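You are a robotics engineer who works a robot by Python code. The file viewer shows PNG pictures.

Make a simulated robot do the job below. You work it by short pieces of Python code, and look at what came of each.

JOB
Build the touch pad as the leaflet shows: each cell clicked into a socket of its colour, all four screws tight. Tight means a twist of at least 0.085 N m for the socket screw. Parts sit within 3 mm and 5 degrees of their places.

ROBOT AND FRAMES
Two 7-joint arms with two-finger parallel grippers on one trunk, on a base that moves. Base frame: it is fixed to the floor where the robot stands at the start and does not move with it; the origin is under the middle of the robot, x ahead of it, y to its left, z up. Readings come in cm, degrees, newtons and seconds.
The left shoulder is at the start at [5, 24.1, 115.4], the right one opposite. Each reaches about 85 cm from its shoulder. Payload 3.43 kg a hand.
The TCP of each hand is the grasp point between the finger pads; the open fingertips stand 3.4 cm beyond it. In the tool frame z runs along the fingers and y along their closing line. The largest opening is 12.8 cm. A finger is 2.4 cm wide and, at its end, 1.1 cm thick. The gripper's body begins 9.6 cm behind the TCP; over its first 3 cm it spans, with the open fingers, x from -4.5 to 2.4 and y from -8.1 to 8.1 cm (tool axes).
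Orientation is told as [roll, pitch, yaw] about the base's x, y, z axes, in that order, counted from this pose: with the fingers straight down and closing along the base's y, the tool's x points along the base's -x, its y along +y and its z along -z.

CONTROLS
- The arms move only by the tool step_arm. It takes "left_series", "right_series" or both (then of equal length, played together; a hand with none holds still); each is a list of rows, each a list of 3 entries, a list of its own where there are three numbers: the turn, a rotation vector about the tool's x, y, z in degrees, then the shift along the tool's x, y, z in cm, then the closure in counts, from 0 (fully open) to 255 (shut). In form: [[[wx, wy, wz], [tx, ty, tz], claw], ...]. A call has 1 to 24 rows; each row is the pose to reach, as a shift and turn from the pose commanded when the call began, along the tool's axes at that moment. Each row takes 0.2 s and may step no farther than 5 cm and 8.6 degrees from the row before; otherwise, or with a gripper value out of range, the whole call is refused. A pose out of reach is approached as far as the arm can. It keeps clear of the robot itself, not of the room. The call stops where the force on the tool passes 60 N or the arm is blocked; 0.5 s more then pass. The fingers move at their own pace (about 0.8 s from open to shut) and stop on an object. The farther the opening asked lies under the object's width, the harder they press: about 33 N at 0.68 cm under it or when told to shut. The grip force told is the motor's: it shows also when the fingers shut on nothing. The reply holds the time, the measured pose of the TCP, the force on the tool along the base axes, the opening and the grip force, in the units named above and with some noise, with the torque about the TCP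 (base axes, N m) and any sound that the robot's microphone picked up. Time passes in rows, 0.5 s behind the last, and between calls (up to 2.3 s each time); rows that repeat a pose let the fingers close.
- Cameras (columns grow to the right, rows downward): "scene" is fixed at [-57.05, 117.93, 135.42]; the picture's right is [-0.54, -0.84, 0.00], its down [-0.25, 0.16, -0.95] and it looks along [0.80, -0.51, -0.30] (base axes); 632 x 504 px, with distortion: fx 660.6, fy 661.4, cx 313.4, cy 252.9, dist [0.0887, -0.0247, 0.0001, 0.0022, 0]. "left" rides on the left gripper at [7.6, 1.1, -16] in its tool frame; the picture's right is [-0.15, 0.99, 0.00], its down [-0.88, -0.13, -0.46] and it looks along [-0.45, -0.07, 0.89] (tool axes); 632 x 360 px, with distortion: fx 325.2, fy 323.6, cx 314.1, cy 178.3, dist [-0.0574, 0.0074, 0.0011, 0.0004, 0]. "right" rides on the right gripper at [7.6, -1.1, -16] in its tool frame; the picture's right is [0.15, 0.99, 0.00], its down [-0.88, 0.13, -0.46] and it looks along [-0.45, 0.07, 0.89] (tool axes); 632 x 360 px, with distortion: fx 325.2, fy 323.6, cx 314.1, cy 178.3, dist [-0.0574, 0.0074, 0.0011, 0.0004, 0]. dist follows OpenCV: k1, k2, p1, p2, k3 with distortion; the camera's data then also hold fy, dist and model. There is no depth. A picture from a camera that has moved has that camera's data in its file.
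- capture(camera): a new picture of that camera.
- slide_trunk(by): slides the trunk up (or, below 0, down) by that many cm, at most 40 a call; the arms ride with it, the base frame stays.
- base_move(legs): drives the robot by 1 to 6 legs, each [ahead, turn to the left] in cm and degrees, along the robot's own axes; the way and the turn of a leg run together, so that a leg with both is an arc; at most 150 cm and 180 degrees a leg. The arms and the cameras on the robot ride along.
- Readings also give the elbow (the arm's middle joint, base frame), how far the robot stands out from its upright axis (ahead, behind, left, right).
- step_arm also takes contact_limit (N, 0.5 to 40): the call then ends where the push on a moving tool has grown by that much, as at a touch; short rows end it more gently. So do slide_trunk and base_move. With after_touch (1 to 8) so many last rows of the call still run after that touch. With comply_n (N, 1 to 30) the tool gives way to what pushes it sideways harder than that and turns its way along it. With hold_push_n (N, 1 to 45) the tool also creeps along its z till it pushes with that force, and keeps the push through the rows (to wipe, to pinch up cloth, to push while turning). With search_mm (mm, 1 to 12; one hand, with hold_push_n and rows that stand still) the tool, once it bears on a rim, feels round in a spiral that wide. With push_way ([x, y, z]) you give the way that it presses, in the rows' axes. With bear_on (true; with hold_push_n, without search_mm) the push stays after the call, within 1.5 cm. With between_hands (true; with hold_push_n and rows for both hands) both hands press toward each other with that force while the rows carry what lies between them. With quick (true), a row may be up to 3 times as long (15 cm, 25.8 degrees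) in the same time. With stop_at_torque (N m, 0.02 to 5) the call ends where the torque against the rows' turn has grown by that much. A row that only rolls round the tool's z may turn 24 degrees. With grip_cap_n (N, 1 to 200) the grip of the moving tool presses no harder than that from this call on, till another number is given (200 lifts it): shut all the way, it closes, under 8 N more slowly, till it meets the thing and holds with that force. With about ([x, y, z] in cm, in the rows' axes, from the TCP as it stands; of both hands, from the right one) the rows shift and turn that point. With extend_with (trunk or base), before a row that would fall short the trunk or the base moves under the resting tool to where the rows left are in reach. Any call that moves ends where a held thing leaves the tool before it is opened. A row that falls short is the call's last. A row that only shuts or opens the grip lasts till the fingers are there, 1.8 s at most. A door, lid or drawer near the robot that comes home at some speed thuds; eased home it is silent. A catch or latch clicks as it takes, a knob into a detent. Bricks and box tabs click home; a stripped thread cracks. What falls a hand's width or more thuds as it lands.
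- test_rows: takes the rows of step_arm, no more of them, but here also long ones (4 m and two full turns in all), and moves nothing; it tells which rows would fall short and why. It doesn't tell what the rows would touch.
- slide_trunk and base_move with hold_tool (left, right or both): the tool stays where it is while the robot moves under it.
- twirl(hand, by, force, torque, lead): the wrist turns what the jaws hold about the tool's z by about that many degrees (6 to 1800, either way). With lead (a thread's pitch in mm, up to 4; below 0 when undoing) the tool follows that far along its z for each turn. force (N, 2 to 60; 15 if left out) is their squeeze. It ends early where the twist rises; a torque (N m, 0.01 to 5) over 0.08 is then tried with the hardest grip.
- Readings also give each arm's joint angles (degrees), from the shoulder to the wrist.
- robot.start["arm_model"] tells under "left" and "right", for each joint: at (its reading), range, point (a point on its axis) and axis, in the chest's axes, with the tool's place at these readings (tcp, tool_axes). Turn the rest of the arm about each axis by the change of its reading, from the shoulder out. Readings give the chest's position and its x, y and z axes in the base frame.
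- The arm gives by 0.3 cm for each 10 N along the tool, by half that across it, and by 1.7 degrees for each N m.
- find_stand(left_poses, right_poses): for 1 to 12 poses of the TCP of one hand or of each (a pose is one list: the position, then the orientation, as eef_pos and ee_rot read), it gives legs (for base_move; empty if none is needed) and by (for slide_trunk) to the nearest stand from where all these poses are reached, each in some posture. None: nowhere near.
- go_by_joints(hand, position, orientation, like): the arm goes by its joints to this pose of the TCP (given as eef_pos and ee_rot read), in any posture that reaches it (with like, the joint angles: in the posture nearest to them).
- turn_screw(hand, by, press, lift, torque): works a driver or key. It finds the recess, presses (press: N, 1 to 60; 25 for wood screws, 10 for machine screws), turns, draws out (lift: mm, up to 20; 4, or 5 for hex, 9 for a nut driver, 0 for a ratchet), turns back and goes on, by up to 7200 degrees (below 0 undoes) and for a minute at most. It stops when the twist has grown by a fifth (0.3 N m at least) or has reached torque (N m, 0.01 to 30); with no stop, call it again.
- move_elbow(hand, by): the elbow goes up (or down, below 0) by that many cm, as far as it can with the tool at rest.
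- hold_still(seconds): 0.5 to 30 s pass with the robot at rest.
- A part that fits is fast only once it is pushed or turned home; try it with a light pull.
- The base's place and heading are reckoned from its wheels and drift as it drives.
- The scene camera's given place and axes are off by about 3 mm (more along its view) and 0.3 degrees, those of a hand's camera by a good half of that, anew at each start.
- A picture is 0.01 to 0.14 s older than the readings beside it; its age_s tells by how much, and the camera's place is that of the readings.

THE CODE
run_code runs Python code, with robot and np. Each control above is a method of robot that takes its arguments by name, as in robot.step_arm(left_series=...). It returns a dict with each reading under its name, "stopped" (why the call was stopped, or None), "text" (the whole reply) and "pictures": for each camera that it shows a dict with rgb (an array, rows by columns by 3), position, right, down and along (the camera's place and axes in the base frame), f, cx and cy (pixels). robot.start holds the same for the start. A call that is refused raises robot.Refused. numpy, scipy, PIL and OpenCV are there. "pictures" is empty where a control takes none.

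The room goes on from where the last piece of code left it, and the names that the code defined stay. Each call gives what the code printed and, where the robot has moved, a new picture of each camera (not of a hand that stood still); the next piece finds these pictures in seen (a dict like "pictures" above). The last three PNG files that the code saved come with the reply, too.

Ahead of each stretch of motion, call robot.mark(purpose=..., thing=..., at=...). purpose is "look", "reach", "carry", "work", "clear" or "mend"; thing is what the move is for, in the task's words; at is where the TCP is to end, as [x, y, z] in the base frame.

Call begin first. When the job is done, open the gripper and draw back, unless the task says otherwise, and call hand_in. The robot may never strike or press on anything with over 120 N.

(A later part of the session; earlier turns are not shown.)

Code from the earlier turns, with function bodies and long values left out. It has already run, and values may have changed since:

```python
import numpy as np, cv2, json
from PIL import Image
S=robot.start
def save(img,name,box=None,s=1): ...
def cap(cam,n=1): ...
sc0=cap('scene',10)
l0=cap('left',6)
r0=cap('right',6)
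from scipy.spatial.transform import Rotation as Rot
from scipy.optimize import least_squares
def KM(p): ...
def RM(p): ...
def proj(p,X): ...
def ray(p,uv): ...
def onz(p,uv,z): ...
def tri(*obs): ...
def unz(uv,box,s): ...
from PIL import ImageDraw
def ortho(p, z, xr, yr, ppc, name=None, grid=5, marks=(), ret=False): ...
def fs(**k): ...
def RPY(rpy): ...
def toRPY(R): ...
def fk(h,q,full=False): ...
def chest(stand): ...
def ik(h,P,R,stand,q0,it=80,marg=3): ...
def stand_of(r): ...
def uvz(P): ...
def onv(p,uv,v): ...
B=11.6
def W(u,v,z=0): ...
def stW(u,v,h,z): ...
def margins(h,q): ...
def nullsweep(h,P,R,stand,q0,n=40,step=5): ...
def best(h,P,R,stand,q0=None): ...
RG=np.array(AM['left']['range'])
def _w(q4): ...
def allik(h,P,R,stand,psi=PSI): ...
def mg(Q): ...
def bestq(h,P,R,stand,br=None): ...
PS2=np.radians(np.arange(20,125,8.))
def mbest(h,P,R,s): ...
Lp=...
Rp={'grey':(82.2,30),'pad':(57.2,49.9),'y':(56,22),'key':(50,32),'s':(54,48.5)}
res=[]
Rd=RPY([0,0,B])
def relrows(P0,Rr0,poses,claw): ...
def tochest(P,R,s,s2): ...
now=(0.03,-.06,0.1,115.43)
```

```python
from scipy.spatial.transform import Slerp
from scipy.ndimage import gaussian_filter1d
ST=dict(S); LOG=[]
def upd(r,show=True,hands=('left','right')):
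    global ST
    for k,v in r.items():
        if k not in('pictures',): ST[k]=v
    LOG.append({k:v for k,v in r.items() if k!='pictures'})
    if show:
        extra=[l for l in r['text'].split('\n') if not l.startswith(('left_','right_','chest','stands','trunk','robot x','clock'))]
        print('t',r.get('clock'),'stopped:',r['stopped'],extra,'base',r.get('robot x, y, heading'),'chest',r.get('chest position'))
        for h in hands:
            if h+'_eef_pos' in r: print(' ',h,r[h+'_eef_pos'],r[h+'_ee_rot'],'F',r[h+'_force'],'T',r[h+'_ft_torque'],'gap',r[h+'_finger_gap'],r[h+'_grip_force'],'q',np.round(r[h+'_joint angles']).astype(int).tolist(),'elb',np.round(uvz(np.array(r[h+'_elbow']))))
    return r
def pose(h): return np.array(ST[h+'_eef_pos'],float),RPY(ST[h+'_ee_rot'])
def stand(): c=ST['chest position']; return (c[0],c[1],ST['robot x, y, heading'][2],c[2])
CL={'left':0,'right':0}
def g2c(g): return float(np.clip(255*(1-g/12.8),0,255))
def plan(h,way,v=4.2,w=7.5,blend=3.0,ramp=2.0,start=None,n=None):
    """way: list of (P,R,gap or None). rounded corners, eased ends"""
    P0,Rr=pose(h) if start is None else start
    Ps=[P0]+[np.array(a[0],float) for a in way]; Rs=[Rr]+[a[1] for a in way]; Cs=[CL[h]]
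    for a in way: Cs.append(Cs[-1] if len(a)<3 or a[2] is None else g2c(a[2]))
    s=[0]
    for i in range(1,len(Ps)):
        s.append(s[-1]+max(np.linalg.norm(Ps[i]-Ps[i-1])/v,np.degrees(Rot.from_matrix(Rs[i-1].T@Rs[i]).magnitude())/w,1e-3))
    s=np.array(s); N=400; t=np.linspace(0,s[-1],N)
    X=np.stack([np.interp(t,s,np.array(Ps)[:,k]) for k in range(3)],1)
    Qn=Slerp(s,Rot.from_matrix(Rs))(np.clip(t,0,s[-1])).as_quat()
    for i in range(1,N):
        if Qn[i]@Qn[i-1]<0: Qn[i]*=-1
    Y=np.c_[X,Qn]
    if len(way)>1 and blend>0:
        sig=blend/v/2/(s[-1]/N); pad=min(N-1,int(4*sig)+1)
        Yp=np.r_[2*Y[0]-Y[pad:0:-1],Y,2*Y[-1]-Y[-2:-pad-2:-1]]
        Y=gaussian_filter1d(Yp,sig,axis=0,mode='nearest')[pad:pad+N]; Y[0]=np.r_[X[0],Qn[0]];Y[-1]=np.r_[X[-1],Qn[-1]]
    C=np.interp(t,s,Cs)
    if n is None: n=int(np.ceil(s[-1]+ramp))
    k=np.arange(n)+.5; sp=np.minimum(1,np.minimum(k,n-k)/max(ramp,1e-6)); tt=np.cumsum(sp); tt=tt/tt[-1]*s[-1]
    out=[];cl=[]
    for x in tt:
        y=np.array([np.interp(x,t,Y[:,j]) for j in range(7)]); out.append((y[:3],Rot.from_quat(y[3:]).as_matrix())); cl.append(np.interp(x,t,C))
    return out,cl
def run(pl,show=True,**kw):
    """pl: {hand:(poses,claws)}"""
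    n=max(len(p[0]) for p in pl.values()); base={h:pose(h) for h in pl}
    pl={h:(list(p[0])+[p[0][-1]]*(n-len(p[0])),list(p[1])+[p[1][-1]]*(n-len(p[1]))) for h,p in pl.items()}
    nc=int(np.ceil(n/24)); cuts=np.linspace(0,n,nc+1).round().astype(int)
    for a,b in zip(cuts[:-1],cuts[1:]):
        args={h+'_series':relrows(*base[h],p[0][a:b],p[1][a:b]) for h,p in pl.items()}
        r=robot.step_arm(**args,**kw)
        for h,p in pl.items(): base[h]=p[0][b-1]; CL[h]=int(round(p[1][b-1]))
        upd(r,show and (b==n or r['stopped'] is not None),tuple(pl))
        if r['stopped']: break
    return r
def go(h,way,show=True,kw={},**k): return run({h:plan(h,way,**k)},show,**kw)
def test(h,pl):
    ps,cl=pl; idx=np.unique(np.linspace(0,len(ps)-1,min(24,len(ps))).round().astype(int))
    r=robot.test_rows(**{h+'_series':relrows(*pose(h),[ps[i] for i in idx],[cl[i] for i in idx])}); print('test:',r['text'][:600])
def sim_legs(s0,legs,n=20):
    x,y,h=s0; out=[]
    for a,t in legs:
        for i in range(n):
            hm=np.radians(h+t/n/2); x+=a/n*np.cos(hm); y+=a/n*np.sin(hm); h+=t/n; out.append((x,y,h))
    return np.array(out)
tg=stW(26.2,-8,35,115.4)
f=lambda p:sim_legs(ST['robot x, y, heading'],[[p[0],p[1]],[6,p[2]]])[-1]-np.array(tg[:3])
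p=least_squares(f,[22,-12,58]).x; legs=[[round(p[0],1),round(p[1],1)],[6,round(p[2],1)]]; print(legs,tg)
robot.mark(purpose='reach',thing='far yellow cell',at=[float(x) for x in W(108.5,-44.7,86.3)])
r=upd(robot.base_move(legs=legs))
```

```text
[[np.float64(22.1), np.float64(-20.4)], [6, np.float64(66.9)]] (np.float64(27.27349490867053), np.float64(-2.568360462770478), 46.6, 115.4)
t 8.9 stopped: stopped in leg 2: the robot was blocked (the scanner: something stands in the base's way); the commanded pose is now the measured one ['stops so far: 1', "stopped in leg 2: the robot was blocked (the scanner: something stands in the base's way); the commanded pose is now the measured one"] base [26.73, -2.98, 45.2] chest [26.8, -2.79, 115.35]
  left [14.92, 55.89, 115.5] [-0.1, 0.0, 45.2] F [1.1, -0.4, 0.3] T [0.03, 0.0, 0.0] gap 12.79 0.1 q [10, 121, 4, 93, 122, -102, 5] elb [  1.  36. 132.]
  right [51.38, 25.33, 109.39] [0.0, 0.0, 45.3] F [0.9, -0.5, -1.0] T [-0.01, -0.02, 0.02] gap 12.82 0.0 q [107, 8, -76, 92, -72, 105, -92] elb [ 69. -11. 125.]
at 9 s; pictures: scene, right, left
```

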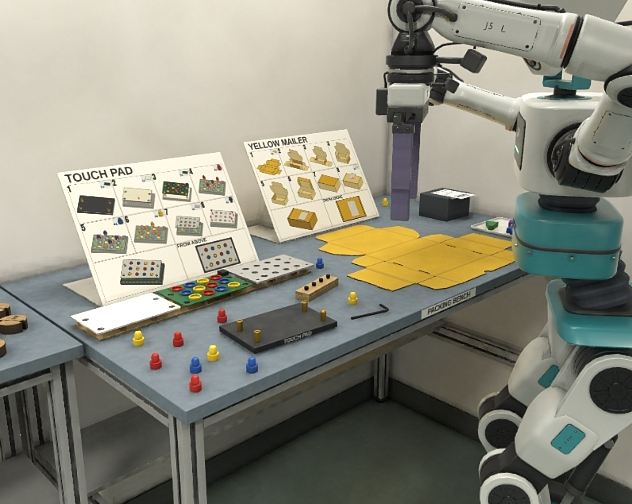

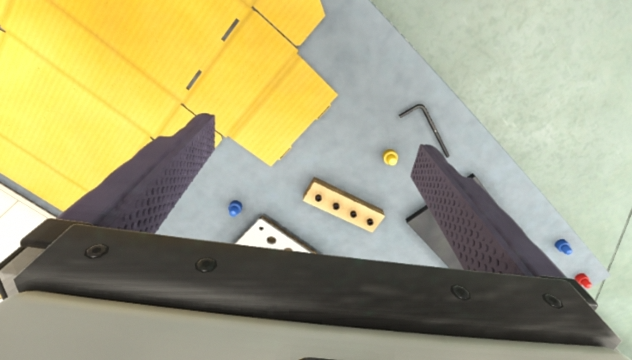

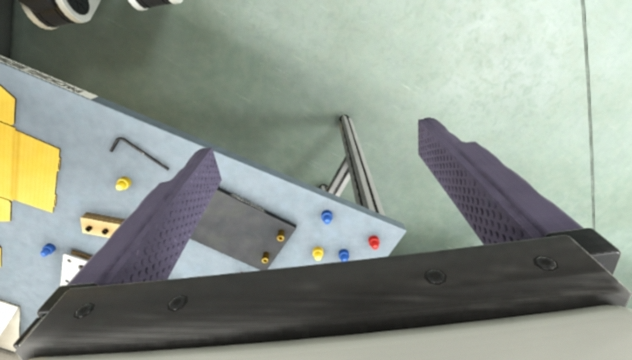

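```python
sc1=cap('scene',4); l1=cap('left',4); r1=cap('right',4)
save(sc1['rgb'],'a.png',(430,150,632,504),3.5)
ortho(r1,84.0,(28,85),(5,92),16,'b.png',5,marks=[(49.03,40.56),(42.57,45.44),(45.09,36.23),(57.02,47.07),(60.64,39.05)])
print(ST['stands out'])
c,Rc=chest(stand())
for uv in [(556,312),(548,285),(632,322),(516,262),(560,340)]:
    d=ray(sc1,uv); 
    print(uv,[np.round(Rc.T@(sc1['position']+d*t-c)+[0,0,115.35]) for t in (140,150,160,170)])
```

```text
[42.0, 28.0, 58.0, 32.0]
(556, 312) [array([ 6., 16., 85.]), array([ 5.,  6., 81.]), array([ 3., -3., 78.]), array([  2., -12.,  74.])]
(548, 285) [array([ 8., 14., 90.]), array([ 6.,  4., 86.]), array([ 5., -5., 83.]), array([  4., -15.,  80.])]
(632, 322) [array([-7., 18., 85.]), array([-9.,  9., 82.]), array([-12.,   0.,  78.]), array([-14.,  -9.,  75.])]
(516, 262) [array([14., 12., 93.]), array([13.,  2., 90.]), array([12., -7., 87.]), array([ 11., -17.,  84.])]
(560, 340) [array([ 5., 18., 80.]), array([ 4.,  9., 76.]), array([ 2., -0., 72.]), array([ 1., -9., 68.])]
at 9 s; pictures: a.png, b.png
```

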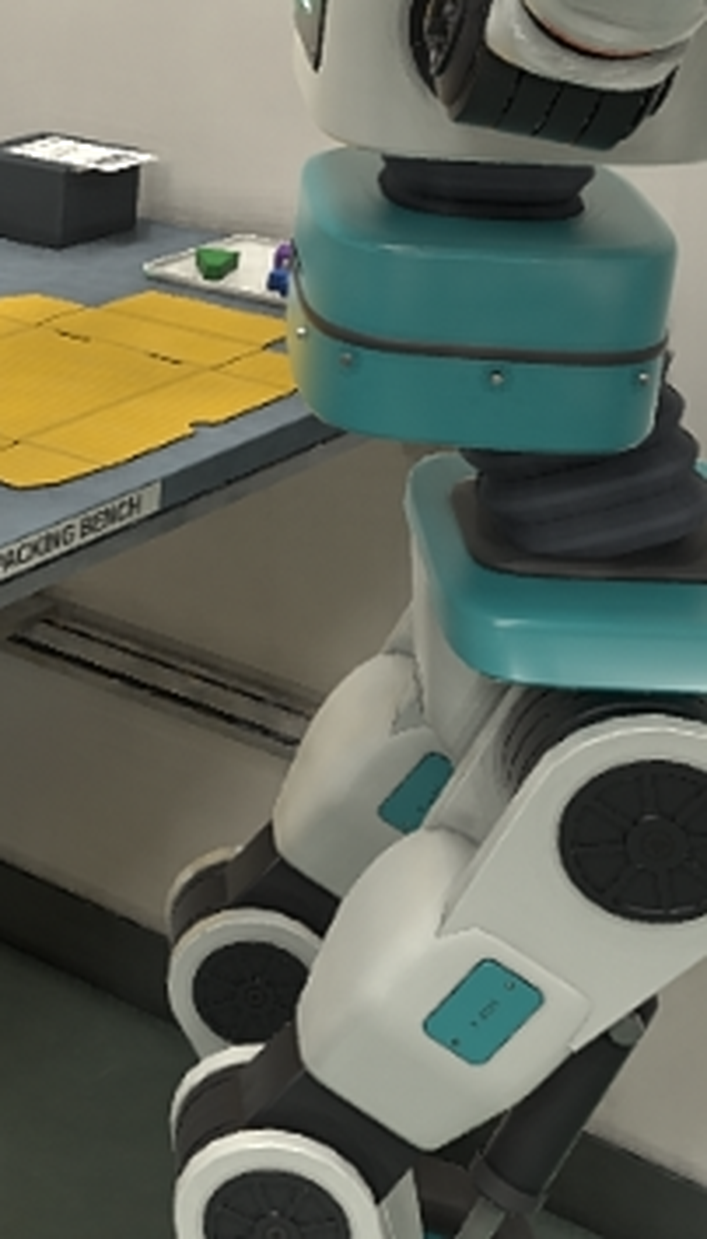

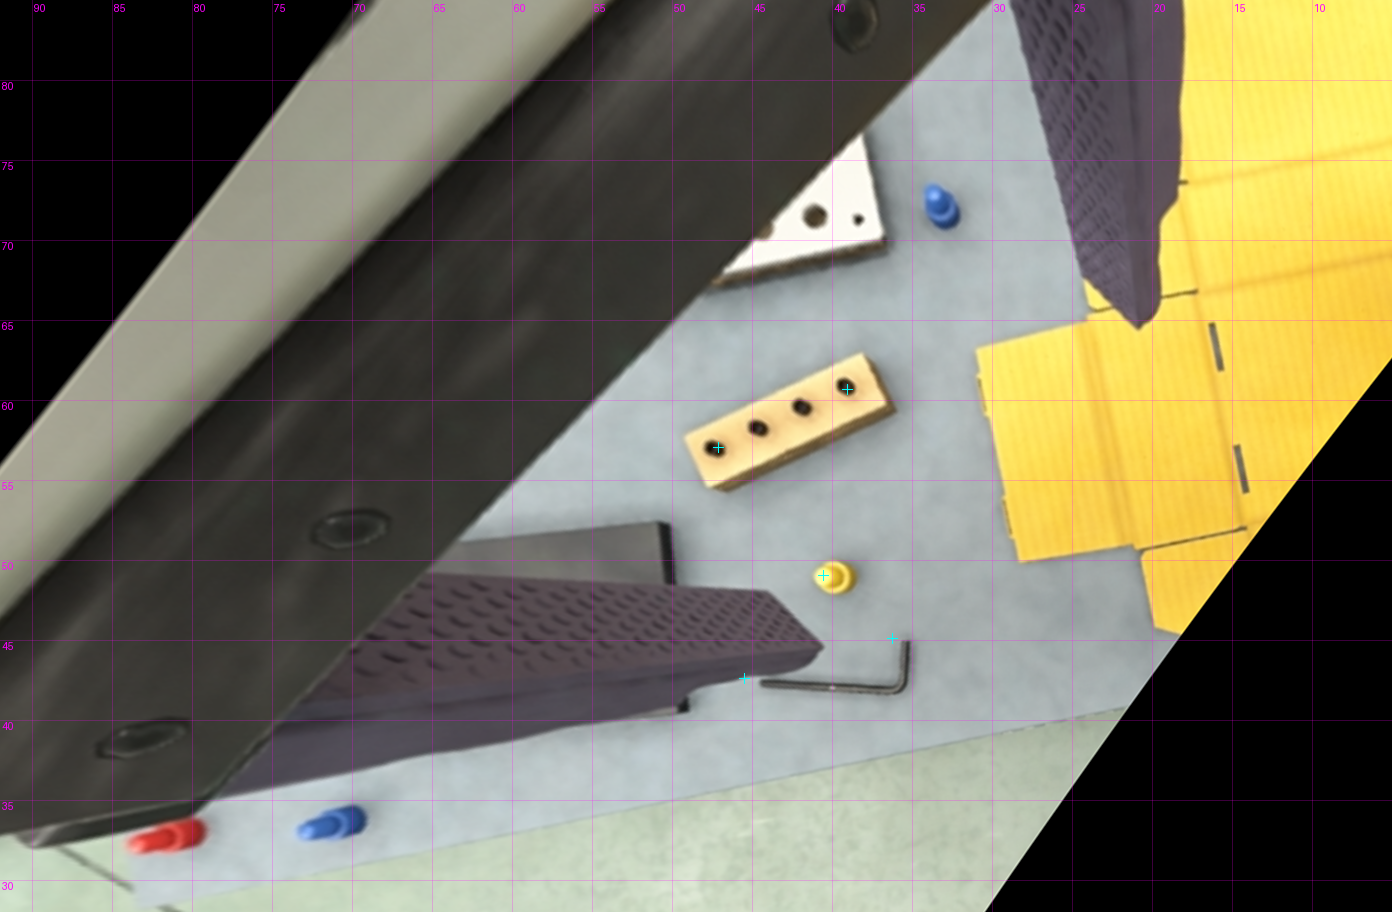

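```python
def mount(h,p,st):
    P=np.array(st[h+'_eef_pos']);R=RPY(st[h+'_ee_rot']); return R.T@(p['position']-P), RM(p)@R
MT={'left':mount('left',l0,S),'right':mount('right',r0,S)}
print(MT)
def campose(h,P,R):
    t,M=MT[h]; p={k:l0[k] for k in('f','fy','cx','cy','dist')}; p['position']=P+R@t; A=M@R.T; p['right'],p['down'],p['along']=A; return p
def visible(h,P,R,gap,X):
    p=campose(h,P,R); uv=proj(p,X); a=MT[h][0]; b=R.T@(np.array(X)-P)
    pts=a+np.linspace(0,1,300)[:,None]*(b-a); x,y,z=pts.T
    th=np.where(z>-1.5,1.15,1.9)
    occ=((abs(x)<1.25)&(abs(y)>gap/2)&(abs(y)<gap/2+th)&(z>-9.6)&(z<3.4))|((x>-4.5)&(x<2.4)&(abs(y)<8.1)&(z<-9.6)&(z>-12.6))
    return np.round(uv), ('hidden' if occ.any() else 'ok' if (0<uv[0]<632 and 0<uv[1]<360) else 'out')
def elbows(h,pl,psis=(60,80,100,120),every=3):
    for P,R in pl[0][::-every][::-1]:
        Q,E=allik(h,P,R,stand(),np.radians(psis))
        print(np.round(uvz(P)),None if Q is None else (np.round(mg(Q[:2]).max(0)),round(Q[0,0,3]),[tuple(np.round(uvz(e)[1:]).astype(int).tolist()) for e in E]))
PB,RB=W(99,-41,98.5),RPY([0,-6,B-3])
for g in (4.5,6,8): print(g,[visible('right',PB,RB,g,X) for X in (W(110,-44.8,84),W(98.2,-41.5,84))])
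pl=plan('right',[(W(90,-12,103),RPY([0,0,B+15]),8),(PB,RB,6)],blend=8)
elbows('right',pl); test('right',pl); print(len(pl[0]))
```

```text
{'left': (array([  7.6 ,   1.16, -15.99]), array([[-0.15,  0.99,  0.  ],
       [-0.88, -0.13, -0.46],
       [-0.45, -0.07,  0.89]])), 'right': (array([  7.49,  -1.02, -16.07]), array([[ 0.15,  0.99, -0.  ],
       [-0.88,  0.13, -0.45],
       [-0.45,  0.07,  0.89]]))}
4.5 [(array([271., 182.]), 'ok'), (array([311.,  78.]), 'ok')]
6 [(array([271., 182.]), 'ok'), (array([311.,  78.]), 'ok')]
8 [(array([271., 182.]), 'ok'), (array([311.,  78.]), 'ok')]
[ 59.  12. 109.] (array([ 30.,  17.,   3., -12.]), 96, [(-17, 134), (-15, 128), (-13, 121), (-9, 114)])
[ 68.   4. 107.] (array([ 30.,  19.,   4., -11.]), 101, [(-25, 134), (-25, 127), (-23, 120), (-19, 113)])
[ 78.  -3. 105.] (array([16., 21.,  6., -9.]), 96, [(-31, 132), (-32, 126), (-31, 119), (-28, 112)])
[ 88. -11. 103.] (array([ 6., 21.,  8., -5.]), 83, [(-34, 130), (-36, 124), (-35, 118), (-33, 112)])
[ 93. -21. 102.] (array([-6., 24., 11., -1.]), 78, [(-39, 129), (-41, 123), (-41, 117), (-38, 112)])
[ 97. -33. 100.] (array([-17.,  12.,  16.,   5.]), 68, [(-42, 127), (-44, 122), (-45, 117), (-43, 112)])
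[ 99. -41.  98.] (array([-17.,  13.,  20.,  11.]), 55, [(-43, 125), (-45, 121), (-45, 117), (-44, 113)])
test: every row is in reach
20
at 9 s; pictures: scene
```

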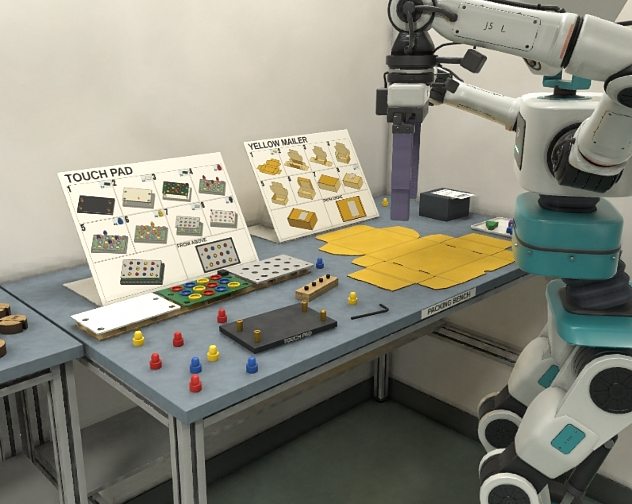

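```python
MT={'left':(np.array([7.6,1.1,-16.]),MT['left'][1]),'right':(np.array([7.6,-1.1,-16.]),MT['right'][1])}
r=run({'right':pl})
r2=cap('right',4); save(r2['rgb'],'a.png',None,2.4)
```

```text
t 13.3 stopped: None ["right joints allow a turn about the tool's z of: [330.0, 0.0]", 'stops so far: 1'] base [26.73, -2.98, 45.2] chest [26.8, -2.79, 115.4]
  right [104.85, -20.32, 98.45] [0.1, -5.9, 8.6] F [-0.4, 0.2, -0.8] T [-0.02, -0.02, 0.01] gap 6.09 0.0 q [100, 77, -89, 57, -95, 94, -164] elb [ 67. -46. 117.]
at 13 s; pictures: scene, right, a.png
```

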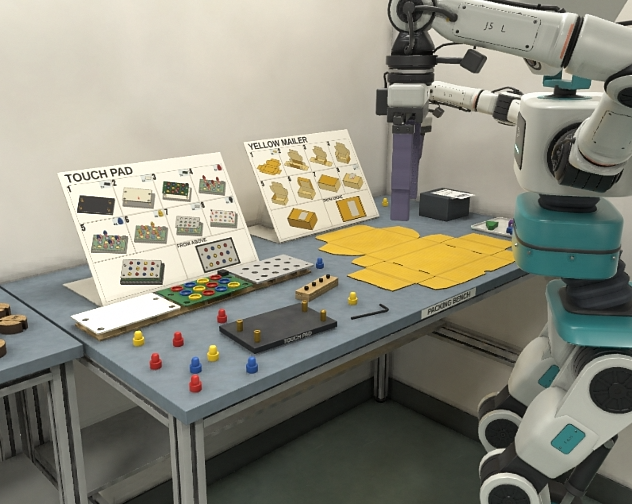

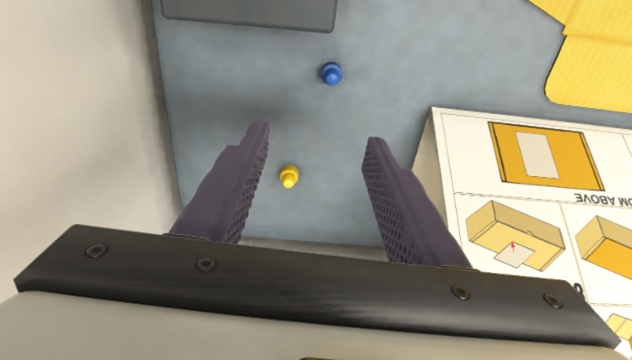

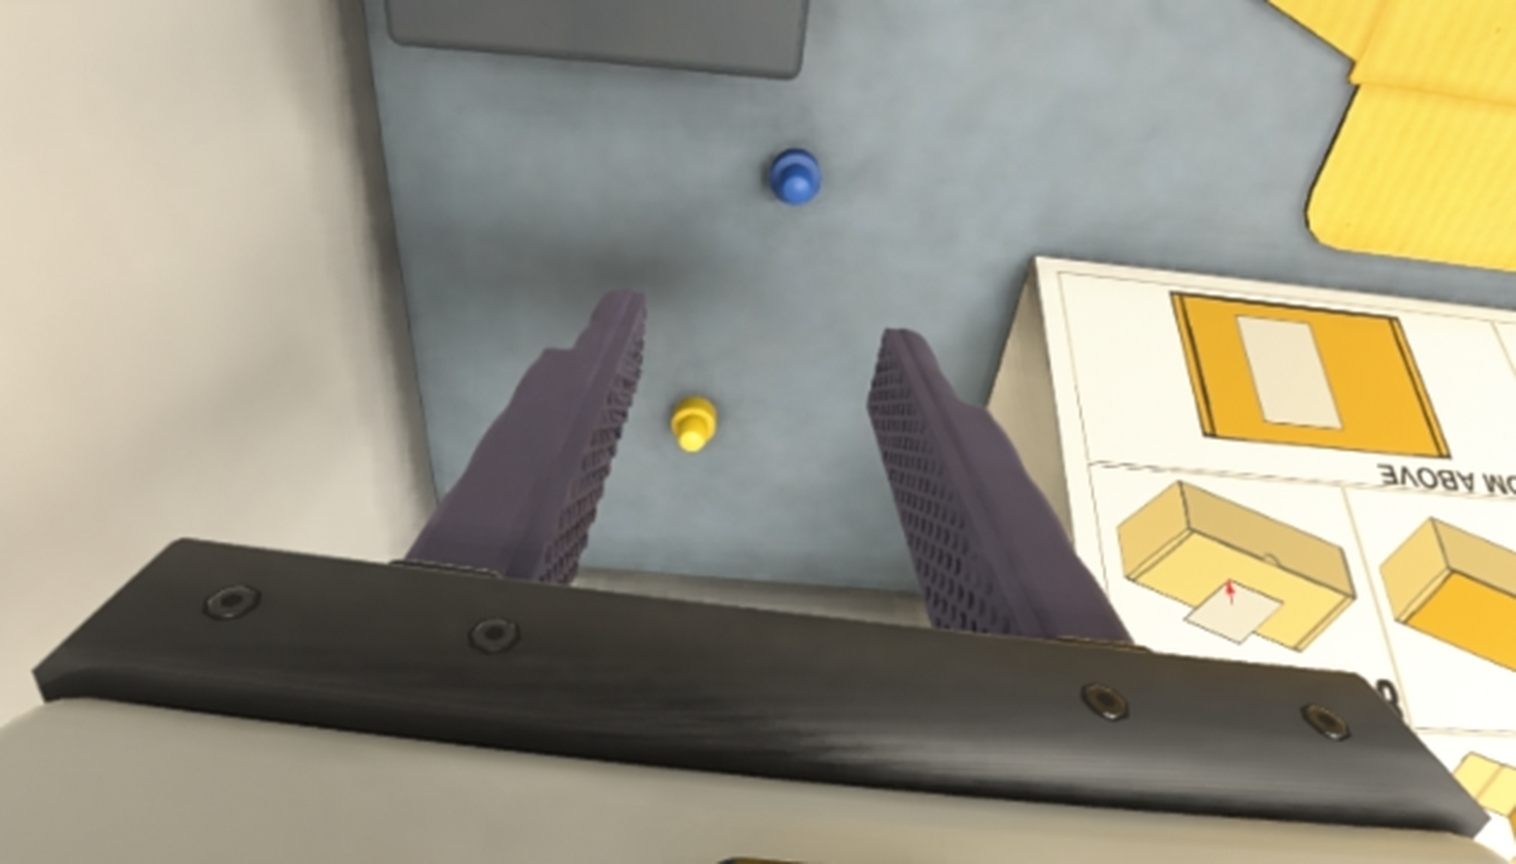

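```python
TH=np.linspace(0,2*np.pi,40,endpoint=False); CIRC=np.c_[np.cos(TH),np.sin(TH),0*TH]
def cellparts(X,d,A=np.eye(3)):
    rb,hb,rd,H=d
    a=np.r_[CIRC*rb,CIRC*rb+[0,0,hb]]
    b=np.concatenate([CIRC*rd+[0,0,hb]]+[CIRC*rd*np.cos(t)+[0,0,H-rd+rd*np.sin(t)] for t in np.linspace(0,np.pi/2,7)])
    return [a@A.T+X,b@A.T+X]
def sil(p,parts,box,ss=6,blur=0.7):
    x0,y0,x1,y1=box; m=np.zeros(((y1-y0)*ss,(x1-x0)*ss),np.uint8)
    for q in parts:
        uv=(proj(p,q)-[x0,y0]+.5)*ss-.5
        hull=cv2.convexHull(uv.astype(np.float32)); cv2.fillConvexPoly(m,np.round(hull*64).astype(np.int32),255,cv2.LINE_AA,6)
    m=cv2.resize(m.astype(np.float32)/255,(x1-x0,y1-y0),interpolation=cv2.INTER_AREA)
    return cv2.GaussianBlur(m,(0,0),blur)
def colmap(p,col):
    f=p['rgbf'] if 'rgbf' in p else p['rgb'].astype(float); r,g,b=f[...,0],f[...,1],f[...,2]; s=r+g+b+30
    return {'r':(r-g)/s,'y':((r+g)/2-b)/s,'b':(b-r)/s}[col]
def cellobs(p,X,col,d,pad=5):
    uv=proj(p,np.concatenate(cellparts(X,d))); x0,y0=np.floor(uv.min(0)-pad).astype(int); x1,y1=np.ceil(uv.max(0)+pad).astype(int)
    x0=max(x0,0);y0=max(y0,0);x1=min(x1,p['rgb'].shape[1]);y1=min(y1,p['rgb'].shape[0])
    c=colmap(p,col)[y0:y1,x0:x1]; bg=np.median(np.r_[c[0],c[-1],c[:,0],c[:,-1]]); 
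    fg=np.percentile(c[c>bg+0.4*(c.max()-bg)],35)
    return (x0,y0,x1,y1),np.clip((c-bg)/(fg-bg),0,1)
def lsq(f,x0,h=0.03,it=12,verbose=False):
    x=np.array(x0,float); h=np.broadcast_to(h,x.shape); lam=1e-3; r=f(x)
    for i in range(it):
        J=np.stack([(f(x+np.eye(len(x))[k]*h[k])-f(x-np.eye(len(x))[k]*h[k]))/(2*h[k]) for k in range(len(x))],1)
        H=J.T@J; ok=False
        for t in range(6):
            dx=-np.linalg.solve(H+lam*np.diag(np.diag(H))+1e-9*np.eye(len(x)),J.T@r); rn=f(x+dx)
            if rn@rn<r@r: x=x+dx; r=rn; lam/=3; ok=True; break
            lam*=6
        if not ok or np.abs(dx/h).max()<0.02: break
    return x,np.sqrt(np.mean(r**2))
def draw(p,curves,box,s,name=None,col=(0,255,255)):
    im=Image.fromarray(p['rgb']).crop(box); im=im.resize((int(im.width*s),int(im.height*s)),Image.BICUBIC); d=ImageDraw.Draw(im)
    for c in curves:
        uv=(proj(p,np.atleast_2d(c))-box[:2]+.5)*s-.5
        if len(uv)==1:
            x,y=uv[0]; d.line([(x-4,y),(x+4,y)],fill=col); d.line([(x,y-4),(x,y+4)],fill=col)
        else: d.line([tuple(q) for q in uv]+[tuple(uv[0])],fill=col)
    if name: im.save(name)
    return im
def hulls(p,parts):
    out=[]
    for q in parts:
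        idx=cv2.convexHull(proj(p,q).astype(np.float32),returnPoints=False)[:,0]; out.append(q[idx])
    return out
CD=[1.05,1.1,0.7,2.8]
near={'rA':('r',33.3,82.4),'rB':('r',43.9,85.0),'rC':('r',50,78.5),'rD':('r',55.5,67.5),'bA':('b',34,72),'bB':('b',39,79.9),'yA':('y',41.4,75.7),'yB':('y',54.2,84.5),'yC':('y',49.1,40.5)}
CE={}
for k,(col,x,y) in near.items():
    X=np.array([x,y,82.8]); ob=[(p,)+cellobs(p,X,col,CD,4) for p in (sc0,l0)]
    f=lambda q:np.concatenate([(sil(p,cellparts(q[:3],q[3:]),b)-m).ravel() for p,b,m in ob])
    q,e=lsq(f,np.r_[X,CD]); CE[k]=q; print(k,q,round(e,3))
draw(sc0,sum([hulls(sc0,cellparts(q[:3],q[3:])) for q in CE.values()],[]),(120,300,270,400),9,'a.png')
```

```text
rA [33.4  82.81 82.62  0.94  1.1   0.65  2.52] 0.047
rB [44.25 85.49 82.65  0.95  1.02  0.63  2.47] 0.046
rC [50.42 79.04 82.71  0.95  1.01  0.64  2.45] 0.058
rD [55.8  67.73 82.78  0.97  0.99  0.63  2.49] 0.064
bA [34.09 72.33 82.66  0.96  1.06  0.66  2.57] 0.043
bB [39.2  80.34 82.69  0.96  0.96  0.64  2.48] 0.045
yA [41.65 76.01 82.67  0.99  1.13  0.62  2.47] 0.089
yB [54.68 84.97 82.66  1.01  1.1   0.68  2.51] 0.16
yC [49.24 40.4  82.94  0.99  1.14  0.69  2.51] 0.071
at 13 s; pictures: a.png
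```

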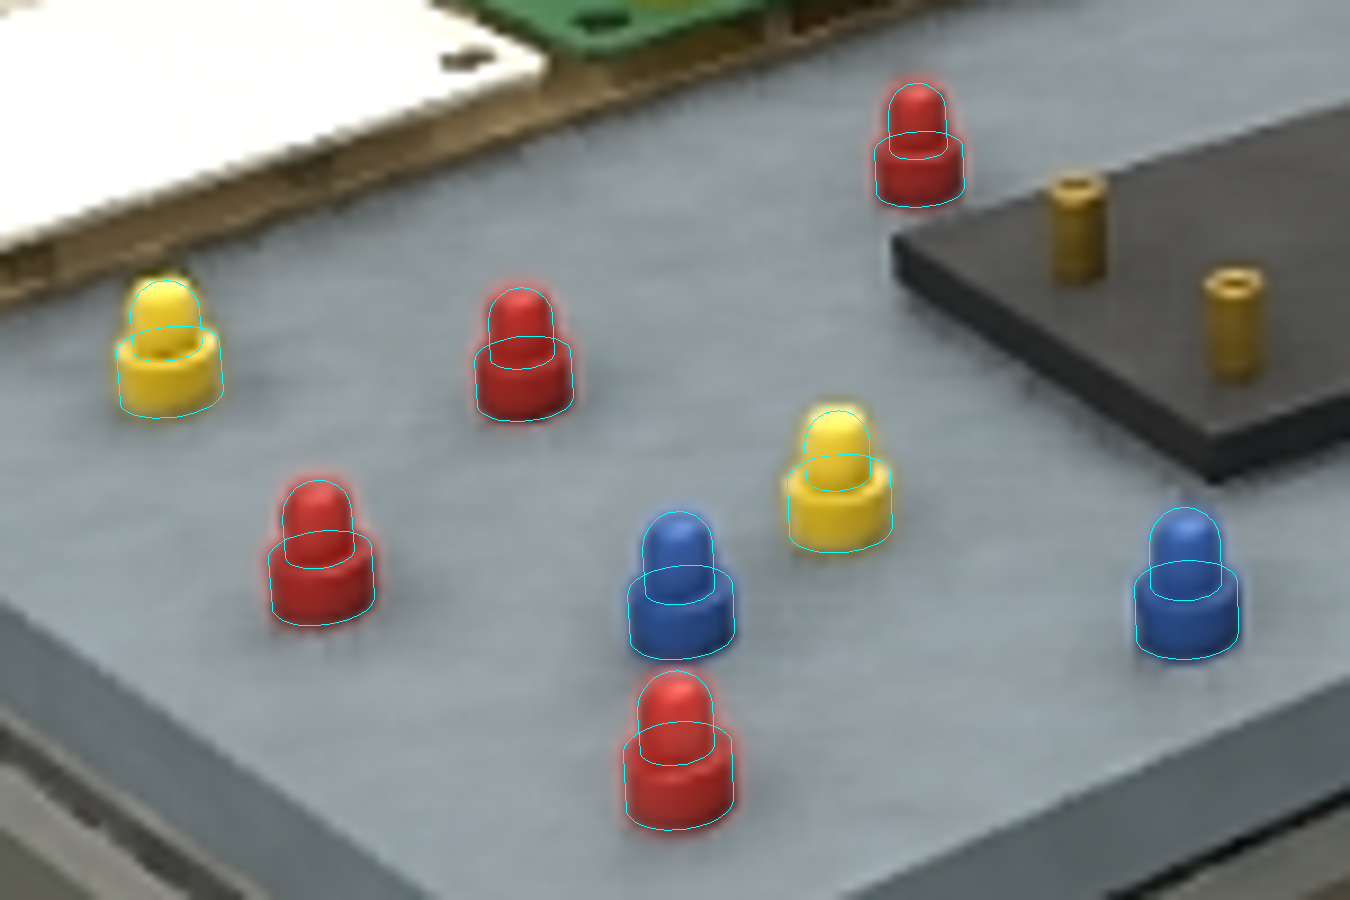

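```python
CD=[0.99,1.1,0.66,2.56]; ZT=82.75
def fitcell(ps,X,col,z=None,d=None,pad=4,rep=2):
    d=CD if d is None else d; X=np.array(X,float)
    for i in range(rep):
        ob=[(p,)+cellobs(p,X,col,d,pad+(4 if i==0 else 0)) for p in ps]
        mk=(lambda q:q) if z is None else (lambda q:np.r_[q,z])
        f=lambda q:np.concatenate([(sil(p,cellparts(mk(q),d),b)-m).ravel() for p,b,m in ob])
        q,e=lsq(f,X if z is None else X[:2],h=0.04); X=mk(q)
    return X,round(float(e),3)
Yf,e=fitcell([r2],onz(r2,(289,176),84)-[0,0,1.25],'y',ZT); Bf,e2=fitcell([r2],onz(r2,(331,73),84)-[0,0,1.25],'b',ZT)
print(Yf,uvz(Yf),e,Bf,uvz(Bf),e2)
for k,a,z in [('leaf corner',(1036,256),ZT),('box RL',(803,78),89.7),('box RR',(393,42),89.7),('wall',(405,300),ZT),('rear',(750,580),ZT),('leaf foot',(988,400),ZT)]:
    print(k,uvz(onz(r2,unz(a,(0,0),2.4),z)))
draw(r2,hulls(r2,cellparts(Yf,CD)+cellparts(Bf,CD)),(250,40,380,210),6,'a.png')
```

```text
[115.55 -20.19  82.75] [109.13 -43.01  82.75] 0.057 [103.58 -19.31  82.75] [ 97.58 -39.74  82.75] 0.078
leaf corner [ 99.93 -29.39  82.75]
box RL [ 93.08 -40.27  89.7 ]
box RR [ 93.11 -51.97  89.7 ]
wall [104.55 -55.9   82.75]
rear [119.46 -39.49  82.75]
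leaf foot [106.98 -29.61  82.75]
at 13 s; pictures: a.png
```

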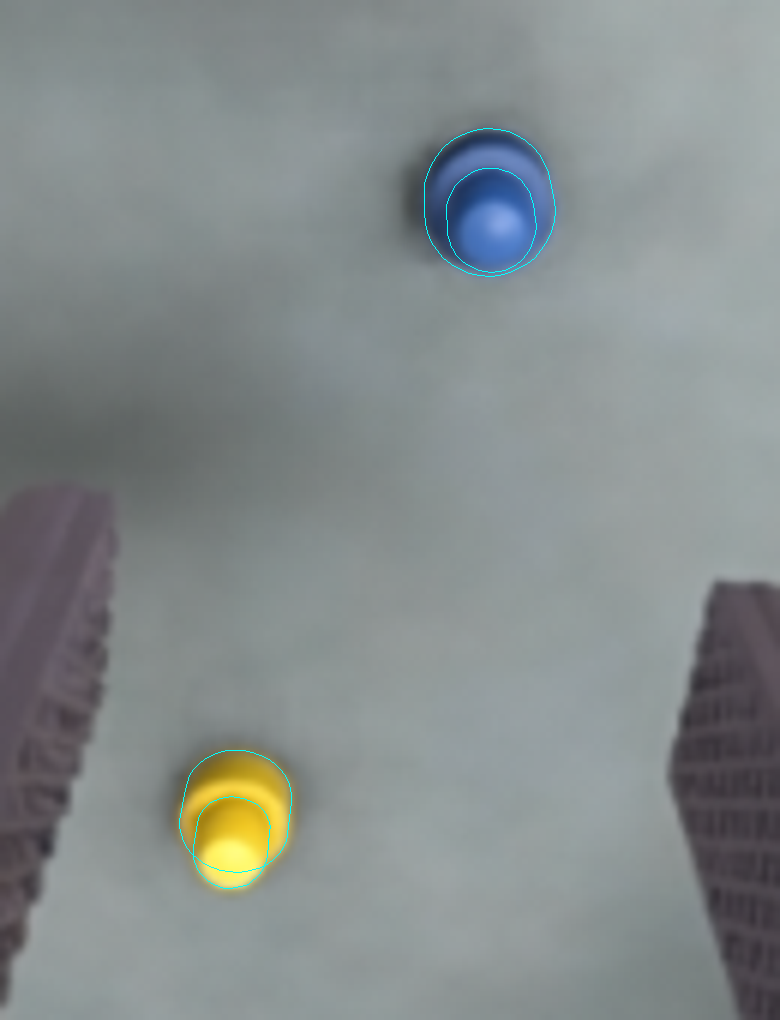

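```python
RY=RPY([0,-28,B-3]); fw=np.array([np.cos(np.radians(B-3)),np.sin(np.radians(B-3)),0])
def ygrasp(X,R,fw): return X+fw*0.6+[0,0,0.95]-3.4*R[:,2]
PG=ygrasp(Yf,RY,fw); pre=PG+[0,0,3.5]-fw*0.8
print(uvz(PG))
pl=plan('right',[(pre,RY,4.5)]); elbows('right',pl); test('right',plan('right',[(pre,RY,4.5),(PG,RY)]))
robot.mark(purpose='reach',thing='far yellow cell',at=PG.tolist())
r=run({'right':pl}); print(pre)
r3=cap('right',4)
Y2,e=fitcell([r3],Yf,'y',ZT); print(Y2,e,fitcell([r2,r3],Yf,'y'))
draw(r3,hulls(r3,cellparts(Y2,CD)),(200,60,440,260),5,'a.png')
```

```text
[108.13 -42.96  86.7 ]
[102. -42.  96.] (array([-17.,  16.,  30.,  21.]), 58, [(-44, 124), (-46, 119), (-46, 115), (-44, 111)])
[107. -43.  90.] (array([-3., 43., 51., 43.]), 55, [(-44, 119), (-46, 115), (-46, 111), (-44, 107)])
test: every row is in reach
t 14.7 stopped: None ["right joints allow a turn about the tool's z of: [330.0, 0.0]", 'stops so far: 1'] base [26.73, -2.98, 45.2] chest [26.78, -2.81, 115.4]
  right [113.95, -20.21, 90.17] [0.1, -28.1, 8.7] F [0.4, -0.3, -0.1] T [0.0, 0.01, -0.01] gap 4.59 0.1 q [84, 78, -92, 55, -94, 56, -164] elb [ 67. -46. 114.]
[113.77 -20.46  90.2 ]
[115.16 -20.18  82.75] 0.105 (array([116.02, -20.01,  81.8 ]), 0.114)
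at 15 s; pictures: scene, right, a.png
```

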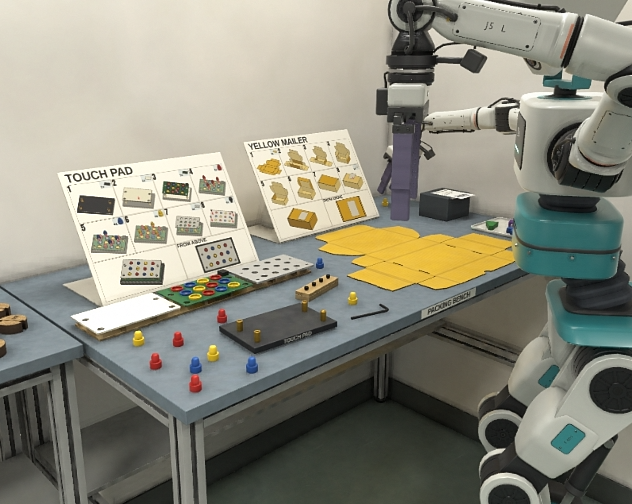

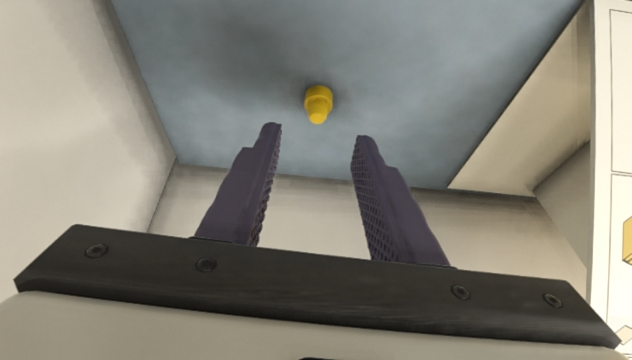

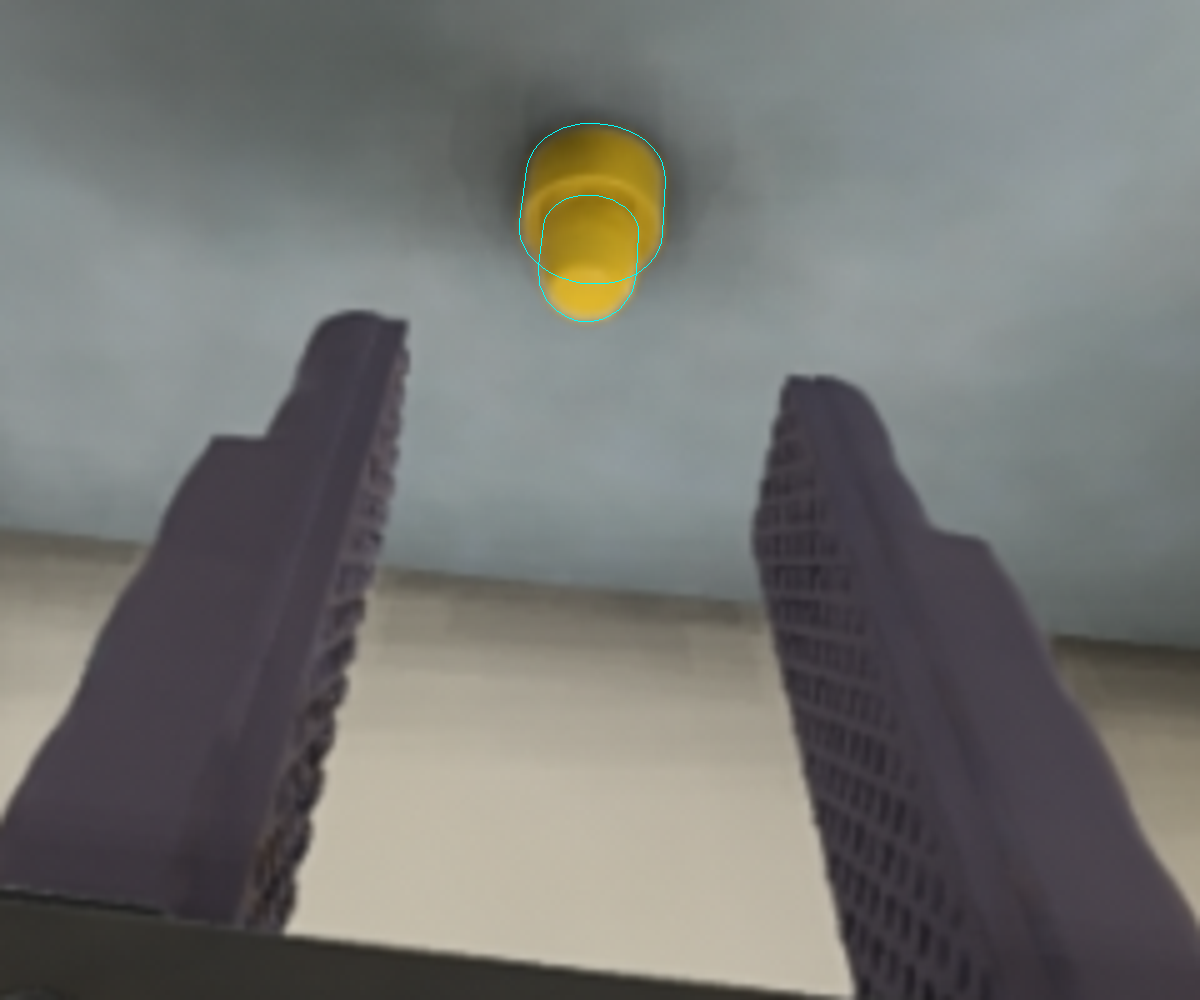

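```python
for i in range(4):
    p=robot.capture(camera='right')['pictures']['right']; print(p['position'],np.round(p['along']*100,2),p['age_s'])
print(campose('right',*pose('right'))['position'],campose('right',*pose('right'))['along']*100)
P,R=fk('right',ST['right_joint angles']); c,Rc=chest(stand()); print(Rc@P+c,toRPY(Rc@R),ST['right_eef_pos'],ST['right_ee_rot'],ST['chest axes'])
sc2=cap('scene',6)
def fingers(P,R,gap):
    out=[]
    for s in(1,-1):
        for y in (gap/2,gap/2+1.1):
            out.append(np.array([[1.2,s*y,-3],[1.2,s*y,3.4],[-1.2,s*y,3.4],[-1.2,s*y,-3]])@R.T+P)
    return out
draw(sc2,fingers(*pose('right'),4.59)+hulls(sc2,cellparts(Y2,CD)),(360,160,420,220),16,'a.png')
draw(r3,fingers(*pose('right'),4.59),(230,90,410,210),7,'b.png')
for z in (82.75,82.3,81.8): 
    print(z,fitcell([r2],Yf,'y',z),fitcell([r3],Y2,'y',z))
for p,X in ((r2,Yf),(r3,Y2)):
    b,m=cellobs(p,X,'y',CD,4)
    print(lsq(lambda q:(sil(p,cellparts(np.r_[q[:2],ZT],q[2:]),b)-m).ravel(),np.r_[X[:2],CD]))
```

```text
[100.06 -23.6  100.7 ] [ 79.9   19.05 -57.05] 0.043
[100.06 -23.6  100.7 ] [ 79.9   19.05 -57.05] 0.043
[100.06 -23.6  100.7 ] [ 79.9   19.05 -57.05] 0.043
[100.06 -23.6  100.7 ] [ 79.9   19.05 -57.05] 0.043
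[100.05 -23.48 100.7 ] [ 79.62  19.18 -57.38]
[113.91 -20.41  90.14] [  0.03 -28.21   8.57] [113.95, -20.21, 90.17] [0.1, -28.1, 8.7] [[0.7033, 0.7109, 0.0003], [-0.7109, 0.7033, 0.0], [-0.0002, -0.0002, 1.0]]
82.75 (array([115.55, -20.19,  82.75]), 0.057) (array([115.16, -20.18,  82.75]), 0.105)
82.3 (array([115.83, -20.15,  82.3 ]), 0.062) (array([115.54, -20.09,  82.3 ]), 0.07)
81.8 (array([116.15, -20.11,  81.8 ]), 0.075) (array([115.98, -19.99,  81.8 ]), 0.065)
(array([115.59, -20.18,   1.02,   0.97,   0.64,   2.51]), np.float64(0.05357339556798291))
(array([115.19, -20.17,   0.96,   0.97,   0.62,   2.46]), np.float64(0.05645138117385884))
at 15 s; pictures: a.png, b.png
```

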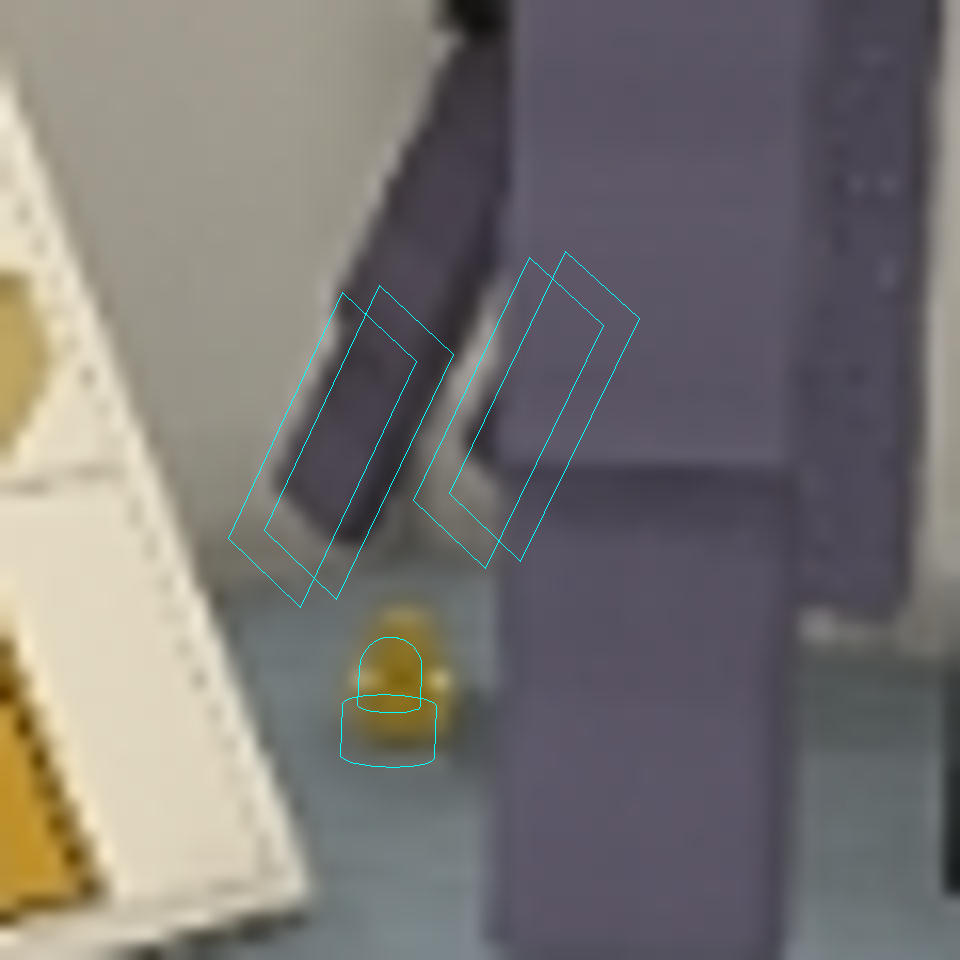

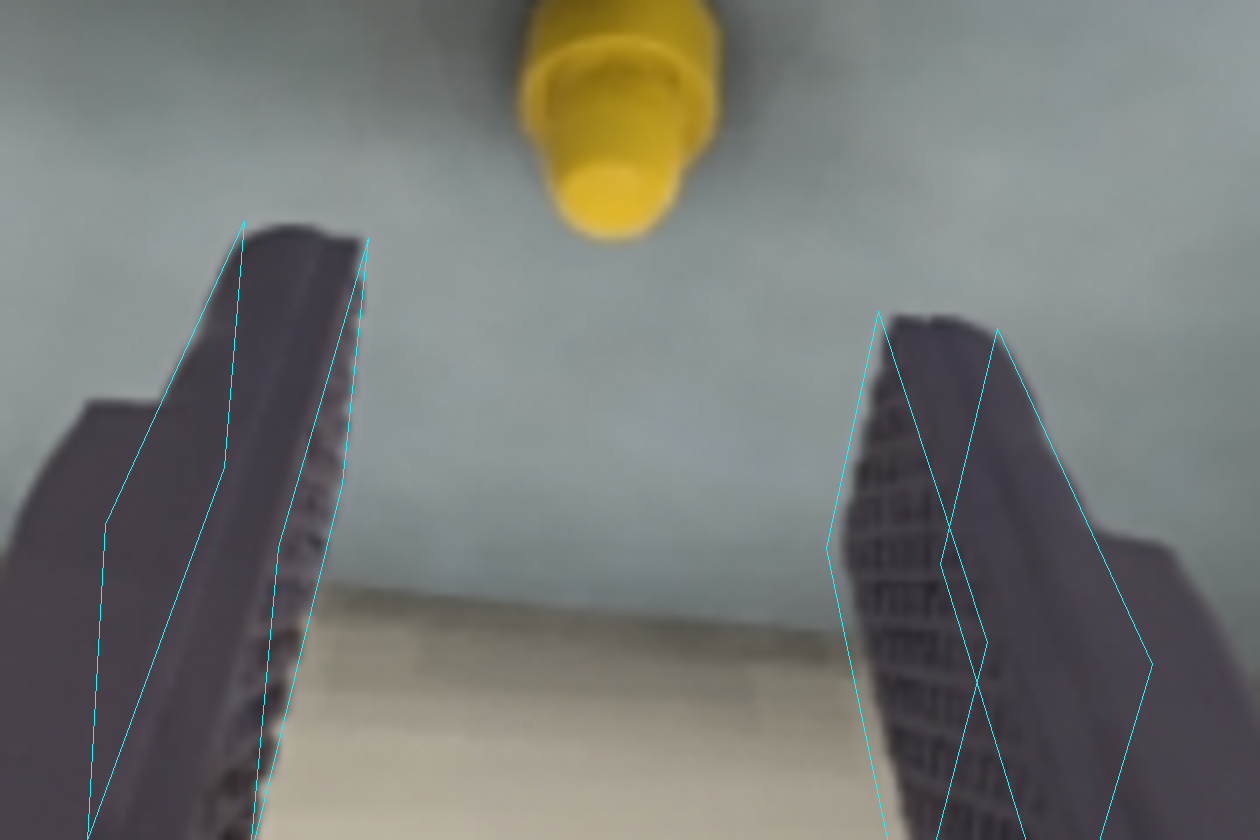

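```python
def camtcp(h,p):
    t,M=MT[h]; R=RM(p).T@M; return p['position']-R@t,R
print(S['pictures']['left']['position'],l0['position'],S['pictures']['right']['position'],r0['position'])
print(seen['right']['position'],seen['right']['along']*100,r3['position'],r3['along']*100, np.abs(seen['right']['rgb'].astype(int)-r3['rgb']).mean())
def Mnom(s):
    a=np.array([-0.45,-0.07*s,0.89]);return a
for h in MT: print(np.round(MT[h][1],4).tolist())
for h,p,st in [('left',l0,S),('right',r0,S),('left',l1,LOG[0]),('right',r1,LOG[0]),('right',r2,LOG[1]),('right',r3,LOG[2])]:
    P,R=camtcp(h,p); Pf,Rf=fk(h,st[h+'_joint angles']); c=np.array(st['chest position']); Rc=np.array(st['chest axes']).T
    print(h,'cam',P,toRPY(R),'read',np.array(st[h+'_eef_pos']),st[h+'_ee_rot'],'fk',Rc@Pf+c,toRPY(Rc@Rf),st[h+'_joint angles'])
```

```text
[ 25.75  51.   131.54] [ 25.75  51.   131.54] [ 29.67   1.34 125.42] [ 29.67   1.34 125.42]
[100.06 -23.6  100.7 ] [ 79.9   19.05 -57.05] [100.06 -23.6  100.7 ] [ 79.9   19.05 -57.05] 2.0367689287388653
[[-0.1463, 0.9892, 0.001], [-0.8807, -0.1298, -0.4555], [-0.4505, -0.0675, 0.8902]]
[[0.1476, 0.989, -0.0006], [-0.881, 0.1313, -0.4546], [-0.4496, 0.0676, 0.8907]]
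left cam [ 33.35  49.9  115.54] [0. 0. 0.] read [ 33.35  49.84 115.55] [0.0, 0.0, 0.0] fk [ 33.32  49.81 115.59] [0.   0.03 0.04] [9.9, 121.2, 4.5, 92.6, 122.2, -102.4, 4.7]
right cam [ 37.3    2.44 109.43] [-0.  -0.1 -0. ] read [ 37.19   2.36 109.36] [0.0, -0.1, 0.0] fk [ 37.2    2.43 109.47] [ 0.06 -0.06  0.03] [106.9, 7.7, -76.4, 91.9, -72.2, 104.6, -91.5]
left cam [ 14.7   55.9  115.53] [-0.05  0.03 45.23] read [ 14.92  55.89 115.5 ] [-0.1, 0.0, 45.2] fk [ 14.78  55.91 115.44] [-0.07  0.09 45.34] [9.9, 121.1, 4.5, 92.7, 122.2, -102.4, 4.8]
right cam [ 51.42  25.31 109.45] [-0.05 -0.11 45.21] read [ 51.38  25.33 109.39] [0.0, 0.0, 45.3] fk [ 51.19  25.4  109.34] [ 0.06 -0.06 45.31] [106.8, 7.7, -76.4, 91.9, -72.3, 104.6, -91.5]
right cam [105.17 -20.3   98.52] [ 0.13 -5.99  8.56] read [104.85 -20.32  98.45] [0.1, -5.9, 8.6] fk [104.87 -20.22  98.45] [ 0.21 -5.86  8.61] [99.7, 77.3, -89.0, 56.6, -95.4, 94.2, -164.5]
right cam [114.02 -20.35  90.23] [  0.03 -28.34   8.65] read [113.95 -20.21  90.17] [0.1, -28.1, 8.7] fk [113.95 -20.24  90.15] [  0.04 -28.22   8.68] [84.1, 78.0, -91.9, 55.0, -94.2, 55.7, -163.8]
at 15 s; pictures: none, as the robot has not moved
```

```python
Sy=np.diag([1,-1,1.]); Ml=MT['left'][1]; Mr=np.diag([-1,1,1.])@MT['right'][1]@Sy
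Mn=(Ml+Mr)/2; Mn[0,2]=0; u_,s_,vt_=np.linalg.svd(Mn); Mn=u_@vt_
MT={'left':(np.array([7.6,1.1,-16.]),Mn),'right':(np.array([7.6,-1.1,-16.]),np.diag([-1,1,1.])@Mn@Sy)}
def cap(cam,n=1):
    p=dict(robot.capture(camera=cam)['pictures'][cam]); p['rgbf']=p['rgb'].astype(float); p['cam']=cam; return p
def pose(h): return camtcp(h,cap(h))
ZT=82.25; CD=[0.99,1.02,0.65,2.53]
Y2,e=fitcell([r3],Y2,'y',ZT); print(Y2,e)
PG=ygrasp(Y2,RY,fw)
r=go('right',[(PG,RY,3.6)],kw=dict(contact_limit=4),v=1.2)
print(PG,pose('right')[0])
r4=cap('right'); draw(r4,hulls(r4,cellparts(Y2,CD))+fingers(*pose('right'),ST['right_finger_gap']),(230,90,410,210),7,'a.png')
print(fitcell([r4],Y2,'y',ZT))
```

```text
[115.61 -20.07  82.25] 0.058
t 17.6 stopped: None ["right joints allow a turn about the tool's z of: [330.0, 0.0]", 'stops so far: 1'] base [26.73, -2.98, 45.2] chest [26.8, -2.79, 115.4]
  right [114.61, -20.24, 86.14] [-0.5, -27.8, 8.9] F [0.4, 1.1, -0.3] T [0.02, 0.04, -0.01] gap 3.69 0.1 q [78, 74, -93, 50, -90, 50, -166] elb [ 68. -44. 113.]
[114.62 -20.22  86.2 ] [114.74 -20.22  86.26]
(array([115.75, -20.  ,  82.25]), 0.065)
at 18 s; pictures: scene, right, a.png
```

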